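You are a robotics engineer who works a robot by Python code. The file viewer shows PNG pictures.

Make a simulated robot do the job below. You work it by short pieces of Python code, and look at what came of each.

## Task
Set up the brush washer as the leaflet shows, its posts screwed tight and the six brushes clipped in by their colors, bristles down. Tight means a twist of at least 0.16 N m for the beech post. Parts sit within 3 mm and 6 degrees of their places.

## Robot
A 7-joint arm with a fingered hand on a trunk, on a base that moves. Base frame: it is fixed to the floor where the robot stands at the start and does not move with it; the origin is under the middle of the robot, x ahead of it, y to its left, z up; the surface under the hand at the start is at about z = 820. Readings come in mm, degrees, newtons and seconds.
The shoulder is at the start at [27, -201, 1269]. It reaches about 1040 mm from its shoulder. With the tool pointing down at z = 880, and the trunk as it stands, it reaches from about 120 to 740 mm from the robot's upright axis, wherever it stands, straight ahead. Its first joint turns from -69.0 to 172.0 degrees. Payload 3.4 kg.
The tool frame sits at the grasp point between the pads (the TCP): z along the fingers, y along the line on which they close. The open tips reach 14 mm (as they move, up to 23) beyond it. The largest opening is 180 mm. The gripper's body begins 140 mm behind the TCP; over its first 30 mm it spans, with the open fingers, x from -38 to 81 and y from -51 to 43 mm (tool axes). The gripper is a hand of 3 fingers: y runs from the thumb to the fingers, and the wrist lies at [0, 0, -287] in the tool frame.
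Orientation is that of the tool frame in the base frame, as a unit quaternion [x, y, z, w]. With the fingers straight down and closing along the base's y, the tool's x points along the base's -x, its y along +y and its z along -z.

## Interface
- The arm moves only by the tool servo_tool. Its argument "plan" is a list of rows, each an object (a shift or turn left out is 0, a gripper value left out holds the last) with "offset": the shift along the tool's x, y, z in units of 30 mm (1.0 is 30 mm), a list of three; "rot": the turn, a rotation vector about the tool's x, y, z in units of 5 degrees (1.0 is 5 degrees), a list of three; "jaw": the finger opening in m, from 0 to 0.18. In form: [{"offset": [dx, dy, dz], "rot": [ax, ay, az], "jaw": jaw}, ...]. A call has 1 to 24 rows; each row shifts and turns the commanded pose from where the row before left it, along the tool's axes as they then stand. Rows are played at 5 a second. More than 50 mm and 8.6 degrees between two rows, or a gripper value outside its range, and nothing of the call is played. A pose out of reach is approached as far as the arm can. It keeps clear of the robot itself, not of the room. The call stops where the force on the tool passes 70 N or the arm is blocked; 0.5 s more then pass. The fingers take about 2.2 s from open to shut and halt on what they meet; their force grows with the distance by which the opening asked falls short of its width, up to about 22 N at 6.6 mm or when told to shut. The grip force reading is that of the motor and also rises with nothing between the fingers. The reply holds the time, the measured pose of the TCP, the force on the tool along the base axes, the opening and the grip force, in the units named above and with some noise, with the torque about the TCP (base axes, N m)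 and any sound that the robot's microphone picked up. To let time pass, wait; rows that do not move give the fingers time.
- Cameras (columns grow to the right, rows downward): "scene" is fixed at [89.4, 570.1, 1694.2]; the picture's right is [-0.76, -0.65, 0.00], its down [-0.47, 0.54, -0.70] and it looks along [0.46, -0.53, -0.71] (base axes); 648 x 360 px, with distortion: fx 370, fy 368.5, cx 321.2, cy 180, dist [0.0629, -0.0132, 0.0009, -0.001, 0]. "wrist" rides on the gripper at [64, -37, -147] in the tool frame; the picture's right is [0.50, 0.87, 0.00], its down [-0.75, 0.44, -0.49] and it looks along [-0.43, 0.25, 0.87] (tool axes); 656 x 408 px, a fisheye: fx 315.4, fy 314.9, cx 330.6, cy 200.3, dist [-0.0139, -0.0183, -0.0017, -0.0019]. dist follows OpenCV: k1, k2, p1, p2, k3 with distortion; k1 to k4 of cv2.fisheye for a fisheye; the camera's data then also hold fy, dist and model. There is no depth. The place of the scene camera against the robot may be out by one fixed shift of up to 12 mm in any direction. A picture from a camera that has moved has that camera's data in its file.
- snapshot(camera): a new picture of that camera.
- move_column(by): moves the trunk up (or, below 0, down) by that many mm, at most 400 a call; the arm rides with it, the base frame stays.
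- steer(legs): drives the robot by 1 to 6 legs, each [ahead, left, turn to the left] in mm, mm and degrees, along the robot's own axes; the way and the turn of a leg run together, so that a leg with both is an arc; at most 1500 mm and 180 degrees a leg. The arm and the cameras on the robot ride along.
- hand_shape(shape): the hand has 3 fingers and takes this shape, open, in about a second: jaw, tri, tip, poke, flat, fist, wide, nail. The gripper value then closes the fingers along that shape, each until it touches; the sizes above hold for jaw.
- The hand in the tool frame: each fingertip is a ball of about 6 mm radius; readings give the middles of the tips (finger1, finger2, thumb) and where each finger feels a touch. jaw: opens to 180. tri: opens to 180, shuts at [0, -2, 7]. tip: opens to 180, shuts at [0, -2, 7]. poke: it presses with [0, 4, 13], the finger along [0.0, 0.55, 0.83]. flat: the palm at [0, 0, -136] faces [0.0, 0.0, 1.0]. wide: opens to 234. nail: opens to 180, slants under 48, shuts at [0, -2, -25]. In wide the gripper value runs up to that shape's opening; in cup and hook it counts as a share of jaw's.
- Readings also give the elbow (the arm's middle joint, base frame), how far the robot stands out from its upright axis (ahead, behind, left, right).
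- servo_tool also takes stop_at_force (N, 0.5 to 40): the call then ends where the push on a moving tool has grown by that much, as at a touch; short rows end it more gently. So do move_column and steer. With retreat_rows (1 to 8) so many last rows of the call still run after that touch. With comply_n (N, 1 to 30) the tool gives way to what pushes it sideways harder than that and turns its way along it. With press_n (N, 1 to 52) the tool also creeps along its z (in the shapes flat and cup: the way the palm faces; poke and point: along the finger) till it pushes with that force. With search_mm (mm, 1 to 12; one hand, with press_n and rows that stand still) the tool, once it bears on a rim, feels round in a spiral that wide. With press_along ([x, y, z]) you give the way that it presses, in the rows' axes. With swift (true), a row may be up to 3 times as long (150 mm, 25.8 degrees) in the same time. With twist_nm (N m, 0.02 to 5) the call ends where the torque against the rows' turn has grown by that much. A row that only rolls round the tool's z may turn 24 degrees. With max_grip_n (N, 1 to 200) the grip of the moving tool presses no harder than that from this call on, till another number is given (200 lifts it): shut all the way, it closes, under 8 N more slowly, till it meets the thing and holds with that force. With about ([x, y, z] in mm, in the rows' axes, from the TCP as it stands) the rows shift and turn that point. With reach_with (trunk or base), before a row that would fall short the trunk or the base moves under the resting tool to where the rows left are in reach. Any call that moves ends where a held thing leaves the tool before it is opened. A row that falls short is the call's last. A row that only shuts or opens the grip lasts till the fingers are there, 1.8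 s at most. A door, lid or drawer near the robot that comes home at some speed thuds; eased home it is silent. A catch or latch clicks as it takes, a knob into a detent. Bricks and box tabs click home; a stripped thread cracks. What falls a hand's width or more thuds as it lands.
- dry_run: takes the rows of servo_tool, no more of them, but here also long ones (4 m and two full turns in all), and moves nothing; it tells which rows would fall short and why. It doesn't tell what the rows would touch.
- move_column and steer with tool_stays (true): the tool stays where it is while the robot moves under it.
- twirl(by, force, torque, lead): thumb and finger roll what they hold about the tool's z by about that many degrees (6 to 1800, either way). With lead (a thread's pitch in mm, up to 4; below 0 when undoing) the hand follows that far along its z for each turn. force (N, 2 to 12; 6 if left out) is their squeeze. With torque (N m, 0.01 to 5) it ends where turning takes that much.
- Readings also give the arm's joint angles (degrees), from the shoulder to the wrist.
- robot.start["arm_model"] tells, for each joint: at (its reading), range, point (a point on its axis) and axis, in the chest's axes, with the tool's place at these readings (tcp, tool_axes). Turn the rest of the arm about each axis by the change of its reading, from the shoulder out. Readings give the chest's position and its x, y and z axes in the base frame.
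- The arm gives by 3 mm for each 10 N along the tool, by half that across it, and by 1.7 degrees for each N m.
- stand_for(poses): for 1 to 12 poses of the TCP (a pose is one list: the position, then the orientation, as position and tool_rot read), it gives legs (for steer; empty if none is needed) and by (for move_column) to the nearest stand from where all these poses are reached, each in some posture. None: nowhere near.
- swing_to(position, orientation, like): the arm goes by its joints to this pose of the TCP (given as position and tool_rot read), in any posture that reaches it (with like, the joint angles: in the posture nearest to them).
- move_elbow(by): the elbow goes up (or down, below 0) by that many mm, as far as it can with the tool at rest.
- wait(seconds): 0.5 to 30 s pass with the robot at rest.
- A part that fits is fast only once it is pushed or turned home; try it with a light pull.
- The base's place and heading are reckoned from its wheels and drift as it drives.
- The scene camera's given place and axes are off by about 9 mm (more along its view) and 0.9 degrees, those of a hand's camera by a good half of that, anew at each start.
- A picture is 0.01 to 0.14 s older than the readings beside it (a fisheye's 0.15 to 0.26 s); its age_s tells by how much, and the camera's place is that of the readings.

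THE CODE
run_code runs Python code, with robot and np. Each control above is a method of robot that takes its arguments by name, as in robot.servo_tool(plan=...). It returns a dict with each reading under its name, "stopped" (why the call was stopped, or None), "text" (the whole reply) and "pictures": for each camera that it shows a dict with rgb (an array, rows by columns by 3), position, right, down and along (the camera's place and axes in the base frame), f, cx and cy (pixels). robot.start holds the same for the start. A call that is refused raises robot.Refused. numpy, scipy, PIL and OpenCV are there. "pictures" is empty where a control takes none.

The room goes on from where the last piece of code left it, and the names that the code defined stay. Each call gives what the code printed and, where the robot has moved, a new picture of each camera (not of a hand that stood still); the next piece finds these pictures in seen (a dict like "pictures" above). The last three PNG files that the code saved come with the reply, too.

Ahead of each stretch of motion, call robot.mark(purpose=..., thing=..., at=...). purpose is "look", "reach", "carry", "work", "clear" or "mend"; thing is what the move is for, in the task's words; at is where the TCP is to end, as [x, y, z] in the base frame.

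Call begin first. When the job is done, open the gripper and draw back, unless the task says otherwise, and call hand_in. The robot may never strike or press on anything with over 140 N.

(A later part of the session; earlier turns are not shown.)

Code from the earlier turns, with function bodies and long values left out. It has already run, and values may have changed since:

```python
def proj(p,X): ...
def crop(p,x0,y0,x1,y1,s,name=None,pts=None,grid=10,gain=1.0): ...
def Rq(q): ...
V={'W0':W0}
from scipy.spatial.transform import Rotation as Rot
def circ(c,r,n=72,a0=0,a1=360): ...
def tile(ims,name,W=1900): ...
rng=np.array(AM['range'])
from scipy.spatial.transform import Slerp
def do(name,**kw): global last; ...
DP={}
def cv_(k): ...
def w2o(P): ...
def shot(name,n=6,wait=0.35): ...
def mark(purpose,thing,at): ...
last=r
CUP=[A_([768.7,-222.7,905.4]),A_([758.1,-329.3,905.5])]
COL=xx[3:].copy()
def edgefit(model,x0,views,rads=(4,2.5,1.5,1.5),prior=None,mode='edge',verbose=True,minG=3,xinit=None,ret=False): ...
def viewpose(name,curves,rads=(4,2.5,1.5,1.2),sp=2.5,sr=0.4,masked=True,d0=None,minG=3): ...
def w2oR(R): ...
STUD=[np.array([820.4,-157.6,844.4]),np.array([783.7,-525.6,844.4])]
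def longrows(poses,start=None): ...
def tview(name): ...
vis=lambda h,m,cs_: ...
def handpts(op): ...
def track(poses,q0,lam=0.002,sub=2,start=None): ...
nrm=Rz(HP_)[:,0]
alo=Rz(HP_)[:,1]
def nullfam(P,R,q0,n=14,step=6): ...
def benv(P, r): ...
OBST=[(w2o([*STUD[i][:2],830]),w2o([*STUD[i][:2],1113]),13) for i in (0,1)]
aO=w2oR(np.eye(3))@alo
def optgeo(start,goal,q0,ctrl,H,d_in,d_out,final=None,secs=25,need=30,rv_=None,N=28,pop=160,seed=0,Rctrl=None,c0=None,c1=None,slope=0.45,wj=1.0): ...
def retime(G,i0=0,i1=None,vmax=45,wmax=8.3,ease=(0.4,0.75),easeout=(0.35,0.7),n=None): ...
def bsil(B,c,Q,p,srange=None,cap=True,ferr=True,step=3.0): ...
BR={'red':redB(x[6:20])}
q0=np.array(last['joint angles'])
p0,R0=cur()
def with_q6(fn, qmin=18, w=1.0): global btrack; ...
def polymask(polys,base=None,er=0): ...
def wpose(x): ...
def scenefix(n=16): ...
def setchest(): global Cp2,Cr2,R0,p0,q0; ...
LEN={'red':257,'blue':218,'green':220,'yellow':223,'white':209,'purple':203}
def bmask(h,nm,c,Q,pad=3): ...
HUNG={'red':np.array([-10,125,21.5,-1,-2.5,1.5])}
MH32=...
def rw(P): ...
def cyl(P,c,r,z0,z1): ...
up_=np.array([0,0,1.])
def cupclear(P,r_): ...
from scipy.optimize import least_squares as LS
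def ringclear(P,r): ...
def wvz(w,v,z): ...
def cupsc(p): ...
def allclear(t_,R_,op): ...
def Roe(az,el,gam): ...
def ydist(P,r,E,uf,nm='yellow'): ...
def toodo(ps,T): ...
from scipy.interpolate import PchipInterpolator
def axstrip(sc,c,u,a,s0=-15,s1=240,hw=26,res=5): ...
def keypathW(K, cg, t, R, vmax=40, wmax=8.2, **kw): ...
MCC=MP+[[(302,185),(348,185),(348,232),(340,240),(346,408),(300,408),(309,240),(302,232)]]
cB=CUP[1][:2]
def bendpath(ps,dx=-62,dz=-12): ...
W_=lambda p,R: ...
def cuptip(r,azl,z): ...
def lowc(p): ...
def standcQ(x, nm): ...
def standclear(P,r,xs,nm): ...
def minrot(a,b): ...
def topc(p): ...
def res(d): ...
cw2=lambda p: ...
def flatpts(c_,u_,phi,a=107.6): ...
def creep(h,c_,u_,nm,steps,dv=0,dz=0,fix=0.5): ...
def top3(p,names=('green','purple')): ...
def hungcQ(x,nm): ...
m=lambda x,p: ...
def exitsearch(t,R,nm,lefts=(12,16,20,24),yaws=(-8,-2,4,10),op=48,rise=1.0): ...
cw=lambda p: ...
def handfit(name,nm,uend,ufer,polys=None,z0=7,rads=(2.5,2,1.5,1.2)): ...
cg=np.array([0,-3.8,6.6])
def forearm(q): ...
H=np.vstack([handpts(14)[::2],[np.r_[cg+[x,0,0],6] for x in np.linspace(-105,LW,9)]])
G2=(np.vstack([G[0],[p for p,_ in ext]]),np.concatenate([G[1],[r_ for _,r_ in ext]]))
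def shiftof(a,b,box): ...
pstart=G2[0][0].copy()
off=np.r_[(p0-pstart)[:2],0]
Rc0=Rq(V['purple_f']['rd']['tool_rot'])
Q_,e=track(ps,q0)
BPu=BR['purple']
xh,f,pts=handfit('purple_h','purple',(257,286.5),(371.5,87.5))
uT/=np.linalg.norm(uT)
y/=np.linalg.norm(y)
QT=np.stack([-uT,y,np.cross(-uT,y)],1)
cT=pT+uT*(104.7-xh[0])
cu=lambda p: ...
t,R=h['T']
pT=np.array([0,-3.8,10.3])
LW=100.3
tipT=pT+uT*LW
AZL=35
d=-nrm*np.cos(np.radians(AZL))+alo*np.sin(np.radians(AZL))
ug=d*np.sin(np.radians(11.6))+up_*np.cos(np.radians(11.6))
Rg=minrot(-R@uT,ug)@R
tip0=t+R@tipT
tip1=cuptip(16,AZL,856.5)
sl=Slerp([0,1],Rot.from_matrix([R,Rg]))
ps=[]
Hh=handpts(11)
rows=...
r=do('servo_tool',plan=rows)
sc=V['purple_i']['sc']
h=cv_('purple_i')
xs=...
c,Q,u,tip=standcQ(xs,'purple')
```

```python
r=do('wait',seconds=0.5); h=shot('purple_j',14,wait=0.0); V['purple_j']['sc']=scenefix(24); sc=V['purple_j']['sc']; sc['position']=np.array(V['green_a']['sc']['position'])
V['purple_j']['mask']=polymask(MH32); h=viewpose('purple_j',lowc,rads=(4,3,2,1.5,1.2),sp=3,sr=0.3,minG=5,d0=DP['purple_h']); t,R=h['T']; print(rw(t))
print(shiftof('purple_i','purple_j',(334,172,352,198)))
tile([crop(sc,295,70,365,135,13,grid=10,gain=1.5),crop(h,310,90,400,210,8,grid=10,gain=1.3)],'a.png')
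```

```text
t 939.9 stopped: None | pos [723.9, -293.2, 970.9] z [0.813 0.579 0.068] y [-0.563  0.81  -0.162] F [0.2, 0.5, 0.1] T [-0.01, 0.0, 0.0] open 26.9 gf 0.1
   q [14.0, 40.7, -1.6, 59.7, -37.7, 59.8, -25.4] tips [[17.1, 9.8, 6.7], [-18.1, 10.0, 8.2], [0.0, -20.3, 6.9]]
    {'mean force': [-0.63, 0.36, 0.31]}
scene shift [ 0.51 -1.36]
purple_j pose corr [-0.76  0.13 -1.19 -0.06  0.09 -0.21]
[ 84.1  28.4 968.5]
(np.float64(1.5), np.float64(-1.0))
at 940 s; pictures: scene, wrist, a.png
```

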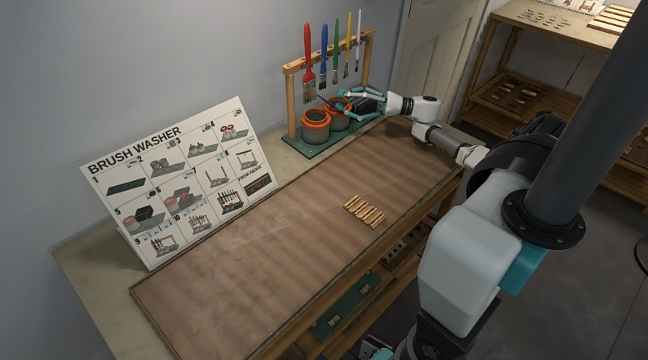

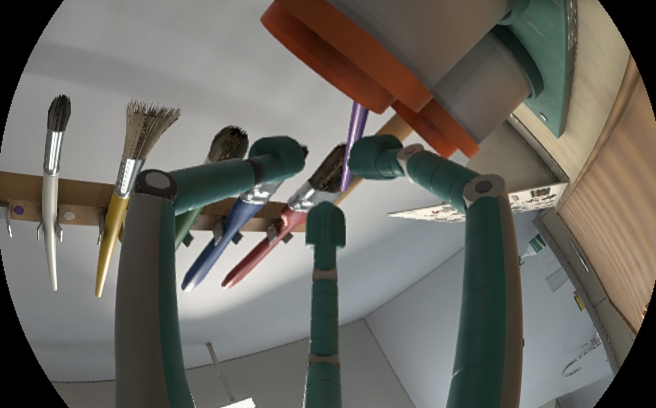

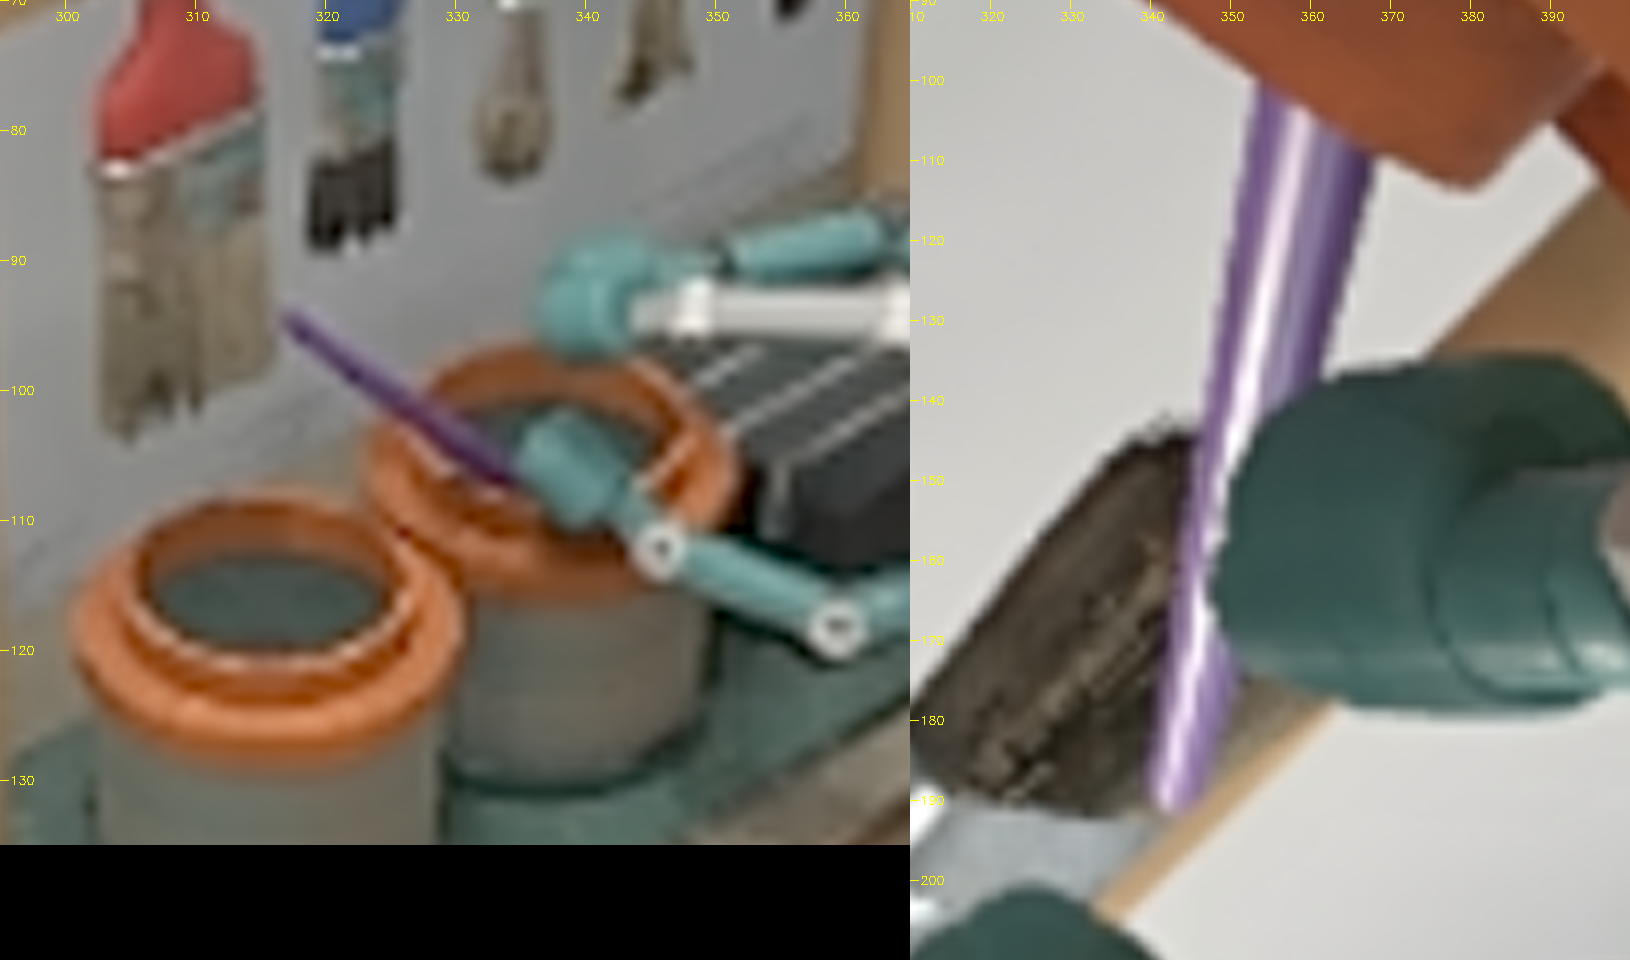

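```python
def EcQ(x,nm):
    u=up_*np.cos(np.radians(x[3]))+np.sin(np.radians(x[3]))*(-nrm*np.cos(np.radians(x[4]))+alo*np.sin(np.radians(x[4]))); E=wvz(*x[:3]); y=np.cross(u,nrm); y/=np.linalg.norm(y)
    return E-u*BR[nm]['a'],np.stack([u,y,np.cross(u,y)],1),u,E-u*205.3
def res(x):
    c,Q,u,tip=EcQ(x,'purple'); E=wvz(*x[:3]); out=[proj(h,(E-u*0.5)[None])[0]-(342.8,189.5),2*(proj(sc,(E-u*0.5)[None])[0]-(317.3,94.7))]
    for p,uv,k in ((h,(360.5,106),1),(sc,(332.5,106),2)):
        a,b=proj(p,np.array([E-u*60,E-u*110])); d=(b-a)/np.linalg.norm(b-a); out.append([k*np.cross(np.r_[d,0],np.r_[np.array(uv)-a,0])[2]])
    return np.r_[np.concatenate(out),(tip[2]-853)*0.2]
s=LS(res,[35,100,1000,40,95]); xE=s.x; print(xE.round(1),s.fun.round(1)); c,Q,u,tip=EcQ(xE,'purple'); print('tip',rw(tip),np.linalg.norm(tip[:2]-cB).round(1),cupclear(tip+np.outer(np.arange(0,140,2.),u),np.interp(np.arange(0,140,2.),[0,15,45,140],[1,2.3,4.8,5])))
h['mask']=polymask(MH32+[[(330,80),(345,92),(385,116),(400,100),(400,60)]]); m=lambda x,p:bsil(BPu,*EcQ(x,'purple')[:2],p,srange=(4,112),step=2,ferr=False)
sc['mask']=np.ones(sc['rgb'].shape[:2],np.float32)
xE=edgefit(m,xE,[h,sc],rads=(2,1.5,1.2),prior=[2,2,2,1.5,2],minG=4); c,Q,u,tip=EcQ(xE,'purple'); print('tip',rw(tip),np.linalg.norm(tip[:2]-cB).round(1),cupclear(tip+np.outer(np.arange(0,140,2.),u),np.interp(np.arange(0,140,2.),[0,15,45,140],[1,2.3,4.8,5])))
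for s_ in (0,40,76,104): print(s_,rw(wvz(*xE[:3])-u*s_))
print({n:HUNG[n] for n in HUNG})
tile([crop(sc,295,70,365,135,13,grid=10,gain=1.5,pts=np.vstack([proj(sc,c_) for c_ in m(xE,sc)]+[proj(sc,circ((*CUP[1][:2],921.5),COL[1],40))])),crop(h,310,90,400,210,8,grid=10,gain=1.3,pts=vis(h,h['mask'],m(xE,h)))],'a.png')
```

```text
[  47.9  110.1 1000.5   42.6   93.2] [ 0.7 -0.2  0.1 -1.3  0.   0.3 -0.7]
tip [ 55.7 -28.6 849.3] 38.0 (np.float64(-2.6), np.float64(4.5), np.float64(-1.0))
[  46.33  114.   1002.41   43.07   93.69] n 168 med 0.28
tip [ 55.4 -25.9 852.4] 35.4 (np.float64(-3.1), np.float64(7.1), np.float64(-1.6))
0 [  46.3  114.  1002.4]
40 [ 48.1  86.7 973.2]
76 [ 49.7  62.2 946.9]
104 [ 50.9  43.1 926.4]
{'red': array([ -0.35402969, 124.72099941,  21.93672001,  -0.77773739,
        -2.37494598,  -0.19811789]), 'blue': array([ 3.17529588, 59.9211662 , 24.33480807, -0.37736132, -0.76503216,
        0.82546615])}
at 940 s; pictures: a.png
```

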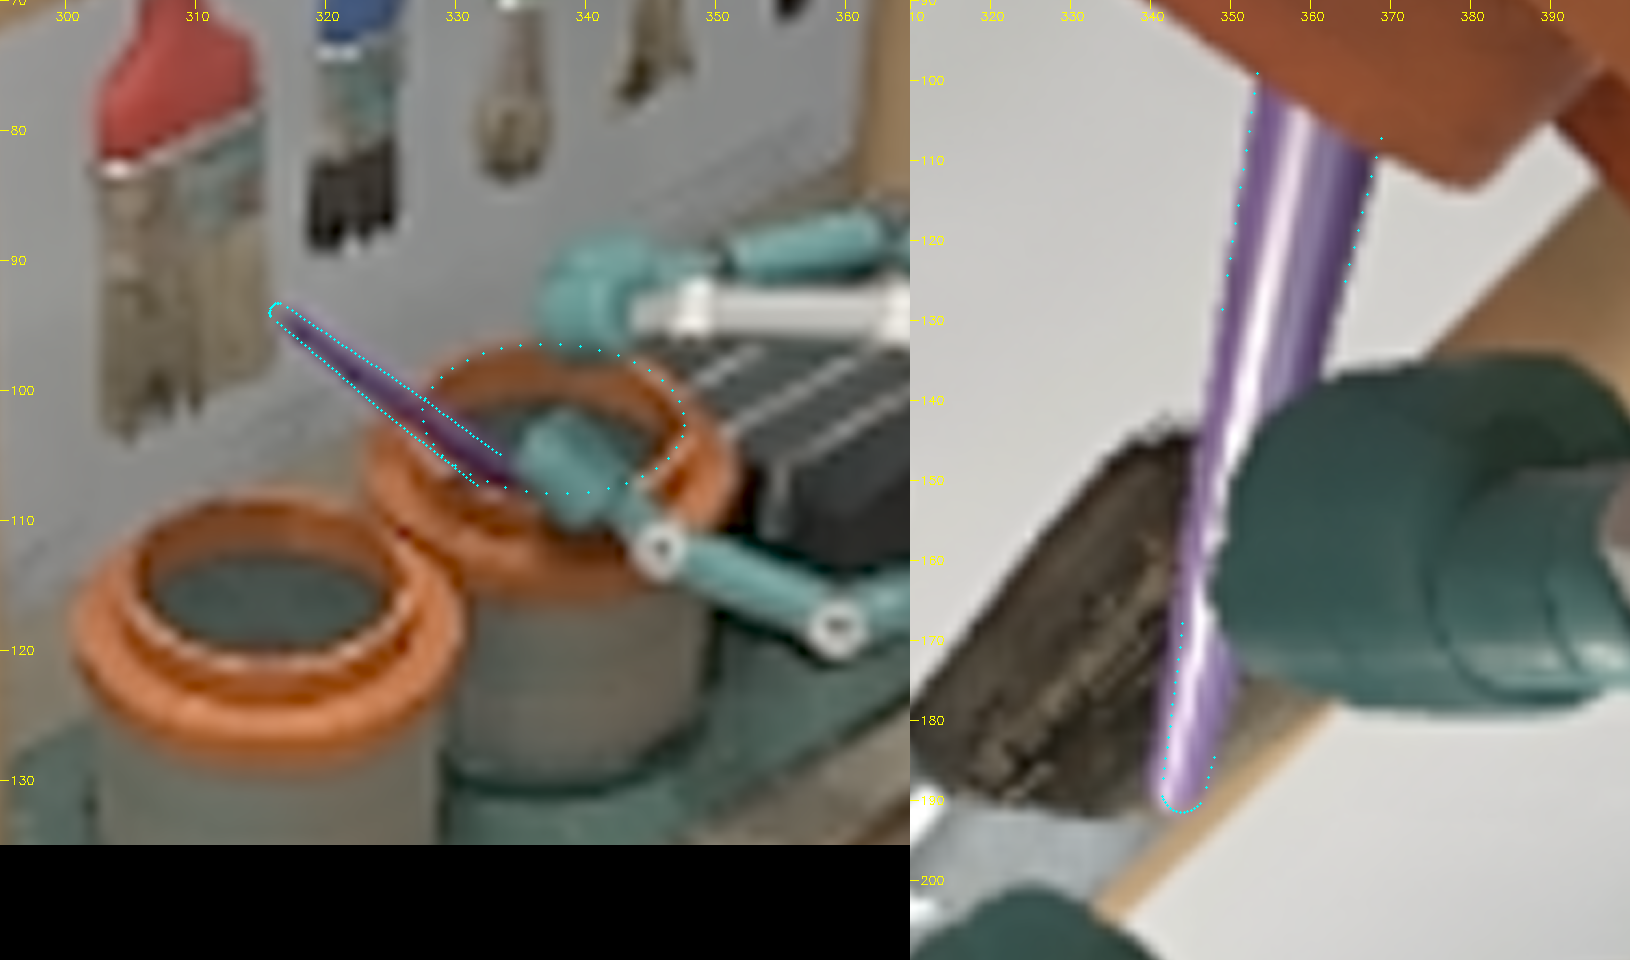

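```python
def redclear(P,r):
    cb,Qb=wpose(HUNG['red']); L=(P-cb)@Qb; s_=127-L[:,0]
    hb=np.interp(s_,[0,30,95,140,160,167,205,257],[6,10,8.7,7.6,23.4,25,24,27]); hc=np.interp(s_,[0,30,134,175,205,257],[3,3.9,4,7.1,7.1,9])
    e=np.stack([np.abs(L[:,1])-hb,np.abs(L[:,2])-hc,np.maximum(s_-259,-s_)],1); return np.linalg.norm(np.maximum(e,0),axis=1)+np.minimum(e.max(1),0)-r
def postclear(P,r): return np.min([cyl(P,np.r_[STUD[i][:2],0],13,830,1085) for i in (0,1)],0)-r
def envc(t_,R_,op):
    H=handpts(op); P=t_+H[:,:3]@R_.T; r=H[:,3]; d=allclear(t_,R_,op); d.update(red=redclear(P,r).min(),ring=ringclear(P,r).min(),post=postclear(P,r).min()); return {k:round(float(v),1) for k,v in d.items()}
def tripod2(u,S):
    T3=np.array([[np.cos(a),np.sin(a),0] for a in np.radians([30,150,270])])
    s=LS(lambda x:np.linalg.norm(np.cross(T3*x[2]-[x[0],x[1],0],u),axis=1)-S,[0,0,S]); c=np.r_[s.x[:2],0]; N=T3*s.x[2]-c; N-=np.outer(N@u,u); N/=np.linalg.norm(N,axis=1)[:,None]
    return s.x,max(np.degrees(np.arccos(N[i]@N[(i+1)%3])) for i in range(3))
xE=np.array([47,112.5,1001.5,42.8,93.5]); c,Q,u,tip=EcQ(xE,'purple'); E=wvz(*xE[:3]); e1=-nrm-u*(-nrm@u); e1/=np.linalg.norm(e1); e2=np.cross(u,e1); e2*=np.sign(e2[2])
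def grasp(al,psi,gam,s):
    b=u*np.cos(np.radians(al))+np.sin(np.radians(al))*(e1*np.cos(np.radians(psi))+e2*np.sin(np.radians(psi))); z=-b; az=np.degrees(np.arctan2(z[1],z[0])); el=np.degrees(np.arcsin(z[2])); Rg=Roe(az,el,gam)
    x,ang=tripod2(Rg.T@u,9.3); return E-u*s-Rg@[x[0],x[1],6.5],Rg,ang,az,el
out=[]
for al in (20,26,32,38):
    for psi in (-20,0,20,40):
        bb=[]
        for gam in range(-180,-60,10):
            t_,R_,ang,az,el=grasp(al,psi,gam,76); m1=envc(t_,R_,30); m2=envc(t_,R_,9); bb.append((min(min(m1.values()),min(m2.values())),gam,round(ang),round(az),round(el),{k:v for k,v in m1.items() if v<25}))
        bb.sort(key=lambda b:-b[0]); print(al,psi,bb[0])
```

```text
20 -20 (-4.6, -70, 124, -75, -38, {'blue': -3.7, 'green': 24.0, 'red': 2.5, 'ring': -4.6})
20 0 (-6.7, -70, 126, -71, -44, {'blue': -6.7, 'green': 22.6, 'red': 4.0, 'ring': -2.6})
20 20 (-5.8, -80, 125, -69, -51, {'blue': -2.9, 'rail': 14.7, 'green': 17.7, 'red': -5.8, 'ring': 1.3})
20 40 (-9.8, -80, 125, -71, -58, {'blue': -7.6, 'rail': 1.6, 'green': 15.1, 'red': -9.8, 'ring': 3.1})
26 -20 (-2.6, -80, 129, -69, -35, {'blue': -0.0, 'green': 24.3, 'red': 4.9, 'ring': -2.6})
26 0 (-0.9, -80, 131, -63, -42, {'blue': -0.9, 'green': 22.5, 'red': 5.9, 'ring': -0.7})
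26 20 (-1.6, -90, 128, -59, -51, {'blue': 1.5, 'green': 17.5, 'red': -1.6, 'ring': 3.8})
26 40 (-5.1, -90, 128, -60, -59, {'blue': -1.5, 'rail': 14.0, 'green': 14.6, 'red': -5.1, 'ring': 5.9})
32 -20 (-0.1, -90, 136, -63, -31, {'blue': 5.1, 'red': 4.7, 'ring': -0.1})
32 0 (1.6, -90, 137, -56, -40, {'blue': 2.1, 'green': 22.6, 'red': 8.6, 'ring': 1.6})
32 20 (0.4, -100, 130, -50, -50, {'blue': 4.3, 'green': 17.4, 'red': 0.4, 'ring': 6.4})
32 40 (-1.5, -100, 133, -48, -60, {'blue': 2.9, 'green': 14.4, 'red': -1.5, 'ring': 8.6})
38 -20 (2.8, -100, 145, -58, -27, {'blue': 11.3, 'red': 3.7, 'ring': 2.8})
38 0 (4.2, -100, 144, -49, -37, {'blue': 6.6, 'green': 23.1, 'red': 8.6, 'ring': 4.2})
38 20 (2.8, -100, 139, -42, -48, {'blue': 2.8, 'green': 18.4, 'red': 8.9, 'ring': 5.3})
38 40 (1.2, -110, 138, -36, -59, {'blue': 5.3, 'green': 14.0, 'red': 1.2, 'ring': 9.6})
at 940 s; pictures: none, as the robot has not moved
```

```python
res_=[]
for s_ in (66,72,78):
  for al in (32,38,44,50):
    for psi in (-40,-30,-20,-10,0,10):
        for gam in range(-130,-60,8):
            t_,R_,ang,az,el=grasp(al,psi,gam,s_); m1=envc(t_,R_,26); H=handpts(26); P=t_+H[:,:3]@R_.T; pc=ydist(P,H[:,3],E,-u,'purple'); pc=pc[H[:,3]!=12].min()
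            sc_=min(m1['blue'],m1['red'],m1['ring']+7,m1['green'],m1['post']); res_.append((round(sc_,1),s_,al,psi,gam,round(ang),round(az),round(el),{k:v for k,v in m1.items() if v<25},round(float(pc),1)))
for s_ in (66,72,78):
    for al in (32,38,44,50):
        b=max([r_ for r_ in res_ if r_[1]==s_ and r_[2]==al],key=lambda b:b[0]); print(b)
```

```text
(3.3, 66, 32, -40, -90, 131, -72, -24, {'blue': 6.0, 'red': 3.3, 'ring': 7.7, 'post': 18.5}, 6.4)
(6.8, 66, 38, -40, -90, 135, -68, -19, {'blue': 6.8, 'red': 9.8, 'ring': 7.4, 'post': 22.6}, 5.7)
(9.6, 66, 44, -40, -98, 147, -65, -14, {'blue': 11.3, 'red': 9.6, 'ring': 9.4, 'post': 23.7}, 4.8)
(11.4, 66, 50, -40, -98, 155, -61, -9, {'blue': 12.5, 'red': 11.4, 'ring': 7.8}, 4.0)
(4.2, 72, 32, -40, -90, 131, -72, -24, {'blue': 7.4, 'red': 4.2, 'ring': 3.3, 'post': 21.5}, 6.3)
(8.6, 72, 38, -40, -90, 135, -68, -19, {'blue': 8.6, 'red': 11.8, 'ring': 2.9}, 5.7)
(12.0, 72, 44, -40, -98, 147, -65, -14, {'blue': 13.8, 'red': 13.0, 'ring': 5.0}, 4.7)
(10.2, 72, 50, -40, -98, 155, -61, -9, {'blue': 15.0, 'red': 16.3, 'ring': 3.2}, 3.9)
(6.0, 78, 32, -20, -90, 136, -63, -31, {'blue': 7.1, 'red': 6.0, 'ring': -0.7}, 6.0)
(8.6, 78, 38, -10, -98, 145, -53, -32, {'blue': 10.0, 'red': 9.8, 'ring': 1.6}, 5.2)
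(7.7, 78, 44, -40, -98, 147, -65, -14, {'blue': 16.3, 'red': 16.3, 'ring': 0.7}, 4.6)
(5.9, 78, 50, 10, -114, 155, -32, -36, {'blue': 13.0, 'green': 22.9, 'red': 9.4, 'ring': -1.1}, 3.8)
at 940 s; pictures: none, as the robot has not moved
```

```python
setchest(); t,R=h['T']; print(rng.tolist())
az0=np.degrees(np.arctan2(R[1,2],R[0,2])); el0=np.degrees(np.arcsin(R[2,2])); Rr=Roe(az0,el0,0).T@R; g0=-np.degrees(np.arctan2(Rr[1,0],Rr[0,0])); print(az0,el0,g0)
def pclear(t_,R_,op):
    H=handpts(op); P=t_+H[:,:3]@R_.T; d=ydist(P,np.where(H[:,3]==12,9,H[:,3]),E,-u,'purple'); return round(float(d.min()),1)
g0=g0-360 if g0>0 else g0
for gam in (-98,-218):
    tg,Rg,ang,azg,elg=grasp(38,-10,gam,77); pre=lambda d:tg-Rg[:,2]*d
    K=np.array([np.r_[t,az0,el0,g0],np.r_[wvz(104,38,982),24,-18,g0+(gam-g0)*0.2],np.r_[wvz(112,66,994),-10,-36,g0+(gam-g0)*0.55],np.r_[pre(66)-nrm*6,-44,-35,g0+(gam-g0)*0.92],np.r_[pre(44),azg,elg,gam],np.r_[pre(26),azg,elg,gam]])
    ps=keypathW(K,np.zeros(3),t,R,vmax=30,wmax=7.5,ease=(0.3,0.65),easeout=(0.3,0.65)); Q_,e=track(toodo(ps,(t,R)),q0); print('gam',gam,len(ps),e)
    for (t_,R_),q in zip(ps,Q_[1:]): m1=envc(t_,R_,28); print(rw(t_),R_[:,2].round(2),q.round(0),'purple',pclear(t_,R_,28),{k:v for k,v in m1.items() if v<25},'fa',forearm(q)[2][2].round(0))
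    print([(d,pclear(pre(d),Rg,28),min(envc(pre(d),Rg,28)[k] for k in ('red','blue'))) for d in (26,20,15,10,5,0)])
    ue=minrot(u,up_); Re=ue@Rg; Re=minrot(Re[:,2],-up_)@Re; print('final gam',np.degrees(np.arctan2(Re[1,1],Re[0,1]))+95.65)
```

```text
[[-66.0, 170.0], [-23.0, 147.0], [-147.0, 147.0], [2.0, 144.0], [-164.0, 164.0], [-115.0, 115.0], [-172.0, 172.0]]
35.17512798823216 3.838041368108844 -170.69972276651234
gam -98 17 0.12222627858515918
[ 86.   28.8 969.7] [0.82 0.57 0.03] [ 14.  42.  -2.  60. -39.  59. -25.] purple 24.5 {'green': 19.8, 'ring': 12.5} fa 898.0
[ 90.2  29.8 972.1] [ 0.83  0.55 -0.04] [ 11.  44.  -2.  66. -41.  54. -22.] purple 29.5 {'green': 23.0, 'ring': 16.7} fa 919.0
[ 96.   31.9 975.7] [ 0.85  0.51 -0.14] [  7.  48.  -1.  73. -46.  47. -18.] purple 36.7 {'ring': 22.7} fa 951.0
[100.9  34.7 979.1] [ 0.86  0.45 -0.23] [  3.  53.  -2.  81. -51.  39. -12.] purple 42.8 {} fa 983.0
[104.2  38.3 982.3] [ 0.87  0.38 -0.32] [  0.  60.  -4.  87. -56.  31.  -4.] purple 47.4 {} fa 1016.0
[106.3  42.5 985.4] [ 0.87  0.29 -0.39] [  0.  69. -10.  93. -63.  21.   8.] purple 50.9 {} fa 1051.0
[108.   47.1 988.3] [ 0.86  0.2  -0.46] [ 15.  80. -29.  97. -84.  14.  37.] purple 49.6 {} fa 1103.0
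[109.6  52.4 991. ] [ 0.85  0.09 -0.52] [  24.   80.  -31.  103. -115.   27.   69.] purple 47.6 {} fa 1160.0
[111.   58.5 993.1] [ 0.82 -0.02 -0.57] [  27.   76.  -28.  109. -129.   42.   80.] purple 45.4 {} fa 1188.0
[112.   66.1 994. ] [ 0.8  -0.14 -0.59] [  31.   71.  -28.  113. -140.   56.   86.] purple 43.0 {} fa 1203.0
[111.6  76.7 992.9] [ 0.77 -0.26 -0.59] [  35.   65.  -30.  116. -149.   70.   88.] purple 39.9 {} fa 1207.0
[109.2  89.  990.4] [ 0.72 -0.37 -0.58] [  39.   58.  -34.  117. -158.   82.   87.] purple 37.3 {} fa 1207.0
[105.1 100.  986.8] [ 0.66 -0.48 -0.58] [  43.   51.  -38.  115. -164.   92.   86.] purple 36.0 {} fa 1205.0
[ 98.7 105.5 982. ] [ 0.59 -0.57 -0.57] [  52.   47.  -48.  111. -164.  100.   89.] purple 30.8 {} fa 1202.0
[ 86.5  97.1 974.8] [ 0.52 -0.67 -0.53] [  61.   45.  -61.  104. -164.  103.   94.] purple 21.5 {'red': 19.4} fa 1187.0
[ 74.8  85.8 965.8] [ 0.51 -0.68 -0.52] [  66.   45.  -68.  100. -164.  101.   98.] purple 12.7 {'blue': 21.8, 'red': 10.3, 'ring': 23.3} fa 1175.0
[ 70.1  80.3 961.2] [ 0.51 -0.68 -0.52] [  67.   46.  -71.   98. -164.   99.   99.] purple 9.5 {'blue': 18.0, 'red': 9.1, 'ring': 20.2} fa 1171.0
[(26, 9.5, 9.1), (20, 7.9, 8.4), (15, 7.1, 8.7), (10, 6.9, 9.7), (5, 7.3, 10.6), (0, 6.0, 9.1)]
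final gam 198.782703922098
gam -218 21 0.6907341090986021
[ 86.1  29.  969.7] [0.82 0.57 0.03] [ 14.  42.  -2.  61. -39.  58. -23.] purple 24.9 {'green': 20.1, 'ring': 13.5} fa 898.0
[ 90.4  30.3 972.3] [ 0.84  0.54 -0.04] [ 10.  45.  -2.  67. -41.  52. -17.] purple 30.9 {'green': 23.8, 'ring': 19.7} fa 921.0
[ 96.6  32.6 976.2] [ 0.85  0.5  -0.15] [  6.  50.  -3.  75. -44.  44.  -6.] purple 39.6 {} fa 956.0
[101.7  35.5 979.8] [ 0.86  0.44 -0.25] [  2.  57.  -5.  83. -47.  35.   6.] purple 46.8 {} fa 990.0
[104.6  39.1 982.8] [ 0.87  0.36 -0.33] [  0.  65.  -9.  89. -50.  25.  19.] purple 51.1 {} fa 1020.0
[106.4  43.  985.6] [ 0.87  0.28 -0.4 ] [  2.  74. -18.  94. -54.  15.  35.] purple 51.2 {} fa 1050.0
[107.9  46.9 988. ] [ 0.87  0.2  -0.46] [ 26.  83. -45.  97. -74.  10.  69.] purple 49.7 {} fa 1094.0
[109.2  51.  990.2] [ 0.85  0.12 -0.51] [  36.   83.  -47.  102. -110.   20.  112.] purple 48.4 {} fa 1150.0
[110.2  55.2 992. ] [ 0.84  0.04 -0.54] [  38.   81.  -44.  106. -124.   32.  131.] purple 47.2 {} fa 1178.0
[111.1  59.7 993.3] [ 0.82 -0.04 -0.57] [  39.   78.  -41.  109. -132.   42.  143.] purple 46.2 {} fa 1195.0
[111.8  64.6 994. ] [ 0.8  -0.12 -0.59] [  40.   75.  -40.  112. -138.   52.  153.] purple 45.3 {} fa 1204.0
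[112.2  70.3 993.8] [ 0.79 -0.19 -0.59] [  40.   71.  -39.  115. -144.   60.  162.] purple 44.2 {} fa 1208.0
[111.7  77.7 992.9] [ 0.76 -0.27 -0.59] [  41.   67.  -38.  116. -149.   69.  170.] purple 41.9 {} fa 1209.0
[110.4  85.7 991.5] [ 0.74 -0.34 -0.59] [  39.   61.  -35.  117. -155.   78.  172.] purple 38.9 {} fa 1208.0
[108.3  93.5 989.5] [ 0.7  -0.41 -0.58] [  35.   52.  -27.  117. -163.   87.  172.] purple 35.7 {} fa 1204.0
[105.4 100.2 987. ] [ 0.66 -0.47 -0.58] [  34.   44.  -24.  117. -164.   94.  172.] purple 32.5 {} fa 1202.0
[101.5 104.6 984. ] [ 0.62 -0.54 -0.58] [  35.   40.  -25.  116. -164.   99.  172.] purple 29.3 {} fa 1201.0
[ 96.3 104.6 980.5] [ 0.57 -0.6  -0.57] [  36.   38.  -26.  115. -164.  102.  172.] purple 26.2 {} fa 1199.0
[ 86.8  97.3 975. ] [ 0.52 -0.67 -0.53] [  36.   36.  -28.  114. -164.  103.  172.] purple 21.4 {'red': 20.1} fa 1192.0
[ 75.   86.  965.9] [ 0.51 -0.68 -0.52] [  36.   36.  -28.  112. -164.  101.  172.] purple 12.8 {'blue': 22.0, 'red': 10.4, 'ring': 23.4} fa 1182.0
[ 70.1  80.3 961.2] [ 0.51 -0.68 -0.52] [  36.   36.  -27.  110. -164.  100.  172.] purple 9.5 {'blue': 18.0, 'red': 9.1, 'ring': 20.2} fa 1178.0
[(26, 9.5, 9.1), (20, 7.9, 8.4), (15, 7.1, 8.7), (10, 6.9, 9.7), (5, 7.3, 10.6), (0, 6.0, 9.1)]
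final gam 78.78270392209801
at 940 s; pictures: none, as the robot has not moved
```

```python
print([(a.round(0).tolist(),b.round(0).tolist(),r_) for a,b,r_ in OBST])
for al,psi,gam in ((38,-10,-98),(38,0,-102),(40,5,-106),(42,10,-108),(38,10,-102)):
    tg,Rg,ang,azg,elg=grasp(al,psi,gam,77); Q_,e=track([(w2o(tg),w2oR(Rg))],[60,45,-60,100,-150,100,95],start=(w2o(tg),w2oR(Rg)),sub=8); fam=np.array(nullfam(w2o(tg),w2oR(Rg),Q_[-1],n=8,step=8))
    print(al,psi,gam,round(ang),round(azg),round(elg),{k:v for k,v in envc(tg,Rg,26).items() if v<25},min(min(envc(tg-Rg[:,2]*d,Rg,26)[k] for k in('red','blue')) for d in range(0,40,4)))
    for q in fam[::3]: print('    ',q.round(0),forearm(q)[0].round(0))
```

```text
[([819.0, -155.0, 830.0], [819.0, -155.0, 1113.0], 13), ([784.0, -523.0, 830.0], [784.0, -523.0, 1113.0], 13), ([813.0, -149.0, 1097.0], [776.0, -527.0, 1097.0], 24), ([793.0, -212.0, 1224.0], [793.0, -212.0, 967.0], 10), ([791.0, -230.0, 1062.0], [791.0, -230.0, 967.0], 8), ([794.0, -194.0, 1062.0], [794.0, -194.0, 967.0], 8), ([786.0, -277.0, 1207.0], [786.0, -277.0, 989.0], 12), ([781.0, -328.0, 1207.0], [781.0, -328.0, 987.0], 10), ([776.0, -385.0, 1208.0], [776.0, -385.0, 986.0], 12), ([771.0, -437.0, 1204.0], [771.0, -437.0, 991.0], 8)]
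38 -10 -98 145 -53 -32 {'blue': 9.7, 'red': 9.5, 'ring': 2.3} 8.6
     [  69.   46.  -74.   94. -164.   94.  100.] [ 346. -305. 1161.]
     [  85.   45.  -98.   92. -153.   90.  112.] [ 369. -300. 1230.]
     [ 101.   38. -122.   90. -141.   82.  123.] [ 395. -272. 1300.]
38 0 -102 143 -49 -37 {'blue': 9.1, 'green': 24.5, 'red': 7.7, 'ring': 3.8} 6.2
     [  62.   48.  -62.   96. -162.   91.   94.] [ 324. -315. 1140.]
     [  79.   49.  -86.   94. -152.   87.  106.] [ 344. -321. 1207.]
     [  95.   46. -110.   92. -142.   80.  116.] [ 365. -307. 1274.]
40 5 -106 144 -45 -38 {'blue': 9.8, 'green': 23.5, 'red': 7.4, 'ring': 3.5} 5.5
     [  61.   50.  -60.   97. -159.   88.   95.] [ 311. -326. 1141.]
     [  78.   52.  -84.   96. -151.   83.  105.] [ 329. -332. 1207.]
     [  95.   49. -108.   94. -142.   77.  115.] [ 349. -321. 1271.]
42 10 -108 144 -41 -40 {'blue': 9.4, 'green': 22.3, 'red': 7.8, 'ring': 3.0} 6.0
     [  49.   49.  -43.   99. -162.   86.   84.] [ 289. -320. 1099.]
     [  65.   54.  -67.   97. -153.   82.   96.] [ 304. -340. 1166.]
     [  83.   54.  -91.   96. -146.   77.  106.] [ 321. -342. 1228.]
     [ 100.   50. -114.   95. -139.   70.  115.] [ 341. -327. 1292.]
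38 10 -102 141 -45 -42 {'blue': 7.0, 'green': 21.9, 'red': 8.3, 'ring': 4.3} 6.1
     [  51.   46.  -44.   96. -162.   91.   81.] [ 306. -310. 1101.]
     [  68.   51.  -68.   94. -152.   86.   92.] [ 320. -330. 1169.]
     [  85.   52.  -92.   93. -143.   80.  102.] [ 336. -331. 1233.]
     [ 101.   47. -115.   92. -134.   72.  111.] [ 355. -315. 1298.]
at 940 s; pictures: none, as the robot has not moved
```

```python
OBST[:]=[(a+[2.2,8.5,0],b+[2.2,8.5,0],r_) for a,b,r_ in OBST]; OBST.append((w2o(E),w2o(E-u*100),4))
GR=(38,-6,-100,77); tg,Rg,ang,azg,elg=grasp(*GR); print(ang,azg,elg,envc(tg,Rg,26),[(d,pclear(tg-Rg[:,2]*d,Rg,26),min(envc(tg-Rg[:,2]*d,Rg,26)[k] for k in ('red','blue'))) for d in (36,30,24,18,12,6,0)])
tp=tg-Rg[:,2]*30; setchest(); (Pg,Rgo),=toodo([(tp,Rg)],(t,R)); H=handpts(27)[::2]
ctrl=[p0+(Pg-p0)*s+np.array([-40,0,22])*np.sin(np.pi*s)**0.6 for s in (.15,.38,.62,.85)]
rv=np.degrees(Rot.from_matrix(Rgo@R0.T).as_rotvec()); Rctrl=np.outer([.17,.39,.61,.83],rv)+np.outer([.7,1,.7,.3],aO*18)
G=with_q6(lambda:optgeo((p0,R0),(Pg,Rgo),q0,ctrl,H,-R0[:,2]*14+[0,0,8],-Rgo[:,2]*26,secs=50,need=28,slope=0.45,Rctrl=Rctrl),qmin=24)
ps=retime(G,vmax=30,wmax=7.2,ease=(0.3,0.65),easeout=(0.25,0.55,0.85)); Q_,e=track(ps,q0); print(len(ps),e)
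psw=[(t+R@R0.T@(p-p0),R@R0.T@R_) for p,R_ in ps]
for (t_,R_),q in zip(psw,Q_[1:]): m1=envc(t_,R_,27); print(rw(t_),R_[:,2].round(2),q.round(0),'purple',pclear(t_,R_,27),{k:v for k,v in m1.items() if v<25},'fa',forearm(q)[2][2].round(0))
rows=longrows(ps,(p0,R0)); print(robot.dry_run(plan=rows)['text'][:200])
```

```text
144.56025747936857 -51.61442159254605 -33.58385042541371 {'blue': 9.7, 'rail': 59.7, 'green': 25.8, 'yellow': 68.7, 'white': 127.0, 'red': 8.8, 'ring': 3.2, 'post': 43.1} [(36, 11.9, 10.8), (30, 9.4, 9.2), (24, 7.4, 8.2), (18, 6.1, 7.5), (12, 5.6, 7.9), (6, 6.0, 9.4), (0, 5.2, 8.8)]
gens 93 cost 453
len 98 turn 130; clear [-6. -4. -2.  0.  3.  3.  3.  2.  2.  3.  3.  3.  4.  5.  7.  6.  4.  3.
  2.  2.  4.  7. 10. 12. 12. 12. 10.  9.] arm 58.0 
  end [[75.0, 48.0, -80.0, 99.0, -157.0, 96.0, 105.0], [69.0, 47.0, -72.0, 99.0, -161.0, 97.0, 101.0]] maxstep 8.0 margin 3.0 min|q6| 51.0 err 0.0 elbow [ 348. -313. 1190.]
21 0.0010339476036369858
[ 81.4  28.  970.7] [0.81 0.58 0.04] [ 16.  42.  -3.  58. -38.  60. -24.] purple 21.3 {'green': 15.6, 'ring': 10.8} fa 898.0
[ 75.1  30.3 970.8] [ 0.81  0.58 -0.04] [ 17.  45.  -6.  60. -41.  58. -19.] purple 16.9 {'green': 10.7, 'yellow': 23.2, 'ring': 9.7} fa 919.0
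[ 68.9  33.1 970. ] [ 0.8   0.58 -0.16] [ 18.  49. -10.  62. -44.  55. -10.] purple 13.1 {'green': 7.6, 'yellow': 16.6, 'ring': 9.5} fa 952.0
[ 64.8  35.  969.1] [ 0.77  0.58 -0.27] [ 22.  53. -16.  63. -48.  53.  -2.] purple 11.5 {'blue': 22.8, 'green': 6.0, 'yellow': 11.6, 'ring': 10.2} fa 985.0
[ 62.   36.5 968.3] [ 0.74  0.56 -0.38] [ 26.  57. -22.  64. -53.  53.   7.] purple 11.3 {'blue': 18.0, 'green': 5.4, 'yellow': 6.6, 'ring': 11.2} fa 1020.0
[ 60.3  37.4 967.7] [ 0.69  0.53 -0.49] [ 32.  60. -28.  64. -59.  54.  16.] purple 12.2 {'blue': 14.5, 'green': 5.6, 'yellow': 2.7, 'ring': 11.6} fa 1055.0
[ 59.5  38.  967.5] [ 0.63  0.5  -0.59] [ 39.  61. -34.  64. -66.  57.  25.] purple 13.2 {'blue': 12.4, 'green': 5.7, 'yellow': -0.0, 'ring': 12.7} fa 1090.0
[ 60.   38.3 967.9] [ 0.58  0.45 -0.68] [ 46.  61. -39.  64. -73.  61.  33.] purple 10.8 {'blue': 11.9, 'green': 5.1, 'yellow': -1.0, 'ring': 14.6} fa 1125.0
[ 62.5  39.2 969.1] [ 0.52  0.37 -0.77] [ 52.  62. -43.  66. -81.  64.  42.] purple 8.7 {'blue': 13.4, 'green': 4.4, 'yellow': 1.6, 'ring': 17.7} fa 1158.0
[ 67.3  42.2 969.7] [ 0.48  0.28 -0.83] [ 57.  62. -47.  69. -89.  68.  50.] purple 5.9 {'blue': 16.9, 'green': 6.8, 'yellow': 8.9, 'ring': 21.7} fa 1188.0
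[ 72.8  46.9 969.1] [ 0.43  0.18 -0.89] [ 61.  61. -50.  72. -97.  72.  59.] purple 3.7 {'blue': 21.3, 'green': 12.3, 'yellow': 18.5, 'red': 24.3} fa 1213.0
[ 78.   52.4 967.9] [ 0.38  0.08 -0.92] [  65.   59.  -53.   74. -104.   76.   66.] purple 4.1 {'green': 18.8, 'red': 23.4} fa 1232.0
[ 82.2  58.3 966.8] [ 0.34 -0.04 -0.94] [  68.   57.  -56.   78. -111.   81.   73.] purple 7.0 {'red': 22.9} fa 1245.0
[ 85.2  64.2 966. ] [ 0.33 -0.16 -0.93] [  70.   55.  -59.   81. -118.   85.   79.] purple 10.7 {'red': 23.0} fa 1252.0
[ 86.6  69.8 965.7] [ 0.33 -0.28 -0.9 ] [  72.   53.  -62.   85. -125.   88.   85.] purple 13.7 {'red': 23.1} fa 1252.0
[ 86.5  74.7 965.8] [ 0.35 -0.38 -0.85] [  72.   52.  -65.   89. -133.   91.   90.] purple 15.4 {'red': 22.5, 'ring': 23.7} fa 1246.0
[ 85.   78.8 966.2] [ 0.39 -0.48 -0.79] [  73.   50.  -68.   92. -140.   93.   94.] purple 15.7 {'red': 20.8, 'ring': 23.5} fa 1235.0
[ 82.3  81.9 966.6] [ 0.44 -0.56 -0.71] [  73.   49.  -71.   96. -147.   95.   98.] purple 15.0 {'red': 17.7, 'ring': 24.2} fa 1219.0
[ 78.9  83.5 966.7] [ 0.48 -0.61 -0.63] [  72.   48.  -73.   98. -153.   96.  100.] purple 13.6 {'red': 14.1} fa 1201.0
[ 75.6  83.6 966.1] [ 0.51 -0.64 -0.58] [  72.   48.  -75.   99. -158.   97.  102.] purple 11.7 {'blue': 22.4, 'red': 11.0, 'ring': 24.2} fa 1188.0
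[ 72.5  81.8 964.3] [ 0.52 -0.65 -0.55] [  72.   47.  -76.   99. -160.   97.  102.] purple 9.7 {'blue': 19.9, 'red': 9.1, 'ring': 22.1} fa 1181.0
every row is in reach
fingertips at the last pose, as now bent (base frame): [[727.0, -250.0, 952.0], [756.0, -232.0, 957.0], [747.0, -257.0, 979.0]]
at 940 s; pictures: scene, wrist
```

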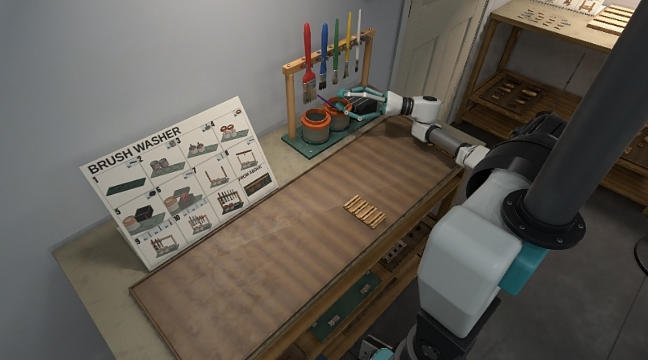

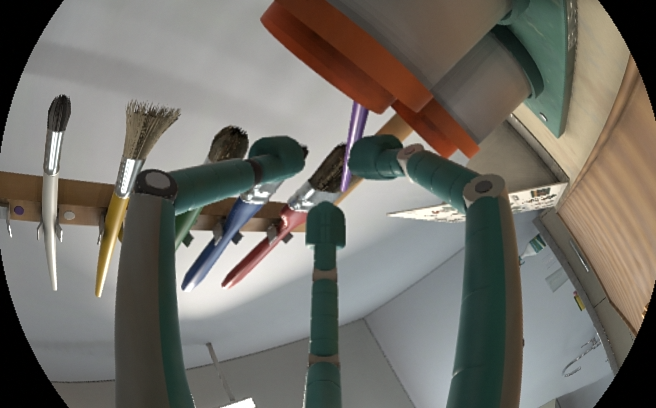

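```python
an=np.r_[0,np.cumsum(np.degrees(Rot.from_matrix(G[1][1:]@G[1][:-1].transpose(0,2,1)).magnitude())+1e-3)]; sl=Slerp(an/an[-1],Rot.from_matrix(np.array([R@R0.T@R_ for R_ in G[1]])))
f=np.linspace(0,1,300); fr=np.clip(f/0.9,0,1); RR=sl(fr).as_matrix()
KP=np.array([t,wvz(95,32,976),wvz(104,46,986),wvz(107,68,990),wvz(101,92,987),tg-Rg[:,2]*56,tp]); PP=PchipInterpolator([0,.14,.36,.56,.76,.89,1],KP)(f)
psw=retime((PP,RR),vmax=20,wmax=7.4,ease=(0.3,0.65),easeout=(0.25,0.55,0.85)); Q_,e=track(toodo(psw,(t,R)),q0); print(len(psw),e)
for (t_,R_),q in zip(psw,Q_[1:]): m1=envc(t_,R_,27); print(rw(t_),R_[:,2].round(2),q.round(0),'purple',pclear(t_,R_,27),{k:v for k,v in m1.items() if v<25},'fa',forearm(q)[2][2].round(0))
rows=longrows(psw,(t,R)); print(robot.dry_run(plan=rows)['text'][:30])
```

```text
22 0.0010083982882482497
[ 85.5  28.6 969.3] [0.81 0.58 0.03] [ 15.  42.  -3.  59. -38.  60. -23.] purple 24.5 {'green': 19.8, 'ring': 12.9} fa 898.0
[ 88.3  29.2 971.1] [ 0.81  0.58 -0.05] [ 14.  45.  -4.  63. -40.  57. -18.] purple 29.4 {'green': 21.9, 'ring': 17.4} fa 921.0
[ 92.2  30.5 973.8] [ 0.8   0.58 -0.16] [ 13.  51.  -7.  67. -44.  54.  -9.] purple 36.5 {'ring': 23.3} fa 957.0
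[ 95.3  32.2 976.3] [ 0.77  0.57 -0.28] [ 14.  56. -11.  70. -47.  51.  -0.] purple 42.6 {} fa 995.0
[ 97.8  34.5 978.8] [ 0.73  0.56 -0.39] [ 17.  62. -16.  72. -51.  50.   9.] purple 43.7 {} fa 1033.0
[100.2  37.4 981.3] [ 0.68  0.53 -0.5 ] [ 23.  66. -23.  74. -56.  51.  19.] purple 44.0 {} fa 1072.0
[102.2  40.7 983.6] [ 0.63  0.49 -0.6 ] [ 31.  68. -29.  75. -64.  54.  29.] purple 44.2 {} fa 1111.0
[103.7  44.5 985.5] [ 0.57  0.44 -0.7 ] [ 39.  68. -35.  76. -72.  59.  39.] purple 44.3 {} fa 1149.0
[104.5  48.8 986.9] [ 0.52  0.36 -0.78] [ 46.  68. -39.  77. -82.  64.  48.] purple 41.9 {} fa 1183.0
[105.3  54.  988.2] [ 0.47  0.27 -0.84] [ 53.  66. -42.  79. -91.  69.  57.] purple 39.2 {} fa 1214.0
[106.1  59.7 989.3] [ 0.42  0.17 -0.89] [ 58.  64. -45.  81. -99.  75.  65.] purple 36.7 {} fa 1239.0
[106.7  65.6 989.9] [ 0.37  0.06 -0.93] [  63.   61.  -48.   83. -106.   81.   71.] purple 34.9 {} fa 1259.0
[107.1  71.4 989.9] [ 0.34 -0.06 -0.94] [  66.   58.  -51.   85. -114.   87.   77.] purple 33.6 {} fa 1271.0
[106.4  78.3 989.5] [ 0.33 -0.18 -0.93] [  68.   55.  -54.   87. -121.   91.   82.] purple 32.2 {} fa 1277.0
[104.7  85.  988.7] [ 0.33 -0.3  -0.89] [  70.   53.  -57.   91. -128.   95.   87.] purple 30.9 {} fa 1275.0
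[102.4  90.3 987.6] [ 0.36 -0.41 -0.84] [  71.   51.  -60.   94. -135.   97.   91.] purple 29.4 {} fa 1266.0
[ 99.3  93.3 986.1] [ 0.4  -0.5  -0.77] [  71.   50.  -64.   97. -142.   99.   94.] purple 27.1 {} fa 1251.0
[ 94.2  95.7 983.2] [ 0.45 -0.58 -0.68] [  71.   48.  -67.  100. -150.  100.   97.] purple 23.9 {} fa 1230.0
[ 88.4  97.3 979.3] [ 0.5  -0.64 -0.59] [  70.   47.  -70.  102. -158.  101.  100.] purple 21.1 {'red': 21.9} fa 1204.0
[ 80.3  92.5 972.2] [ 0.52 -0.65 -0.55] [  69.   47.  -72.  101. -161.  100.  101.] purple 16.7 {'red': 13.6} fa 1189.0
[ 74.9  85.2 966.7] [ 0.52 -0.65 -0.55] [  69.   47.  -72.  100. -161.   98.  101.] purple 11.8 {'blue': 21.8, 'red': 9.9, 'ring': 23.6} fa 1183.0
[ 72.5  81.8 964.3] [ 0.52 -0.65 -0.55] [  69.   47.  -72.   99. -161.   97.  100.] purple 9.7 {'blue': 19.9, 'red': 9.1, 'ring': 22.1} fa 1181.0
every row is in reach
fingerti
at 940 s; pictures: scene, wrist
```

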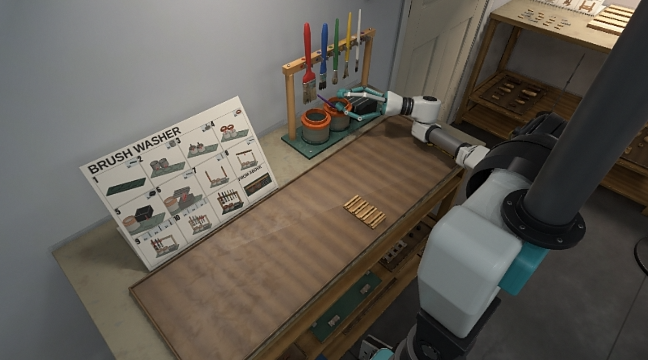

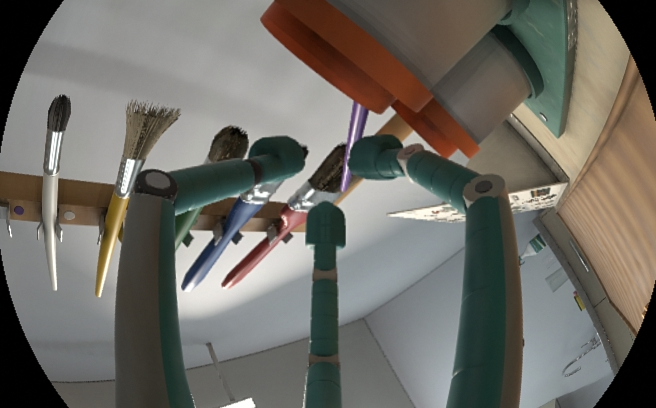

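```python
KP=np.array([t,wvz(95,32,976),wvz(104,46,986),wvz(107,68,990),wvz(102,92,988),tg-Rg[:,2]*60,tg-Rg[:,2]*42]); PP=PchipInterpolator([0,.14,.36,.56,.78,.92,1],KP)(f); RR=sl(np.clip(f/0.95,0,1)).as_matrix()
psw=retime((PP,RR),vmax=20,wmax=7.4,ease=(0.3,0.65),easeout=(0.25,0.55,0.85)); print(len(psw),min(min(envc(t_,R_,27).values()) for t_,R_ in psw[2:]))
rows=longrows(psw,(t,R)); mark('mend','purple brush',toodo(psw,(t,R))[-1][0]); r=do('servo_tool',plan=rows); print([l for l in r['text'].split('\n') if 'heard' in l or 'leant' in l])
h=shot('purple_k',14,wait=0.4); V['purple_k']['sc']=scenefix(); c,Q,u,tip=EcQ(xE,'purple')
tile([crop(h,60,0,600,400,3,grid=20,gain=1.3,pts=np.vstack([proj(h,c_) for c_ in topc(h)]+[proj(h,c_) for c_ in bsil(BPu,c,Q,h,srange=(4,158))]))],'a.png'); print(rw(h['T'][0]))
```

```text
21 13.0
t 944.6 stopped: None | pos [734.4, -234.1, 974.9] z [ 0.515 -0.654 -0.554] y [-0.201  0.536 -0.82 ] F [-0.1, -0.2, 0.7] T [-0.03, -0.02, -0.01] open 27.0 gf 0.1
   q [77.1, 47.5, -81.7, 100.9, -156.1, 98.3, 106.0] tips [[17.1, 9.8, 6.7], [-18.1, 10.0, 8.2], [0.0, -20.3, 6.9]]
    {"joints allow a turn about the tool's z of": [70.0, -310.0]}
[]
scene shift [ 0.46 -1.34]
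[ 78.1  88.2 975. ]
at 945 s; pictures: scene, wrist, a.png
```

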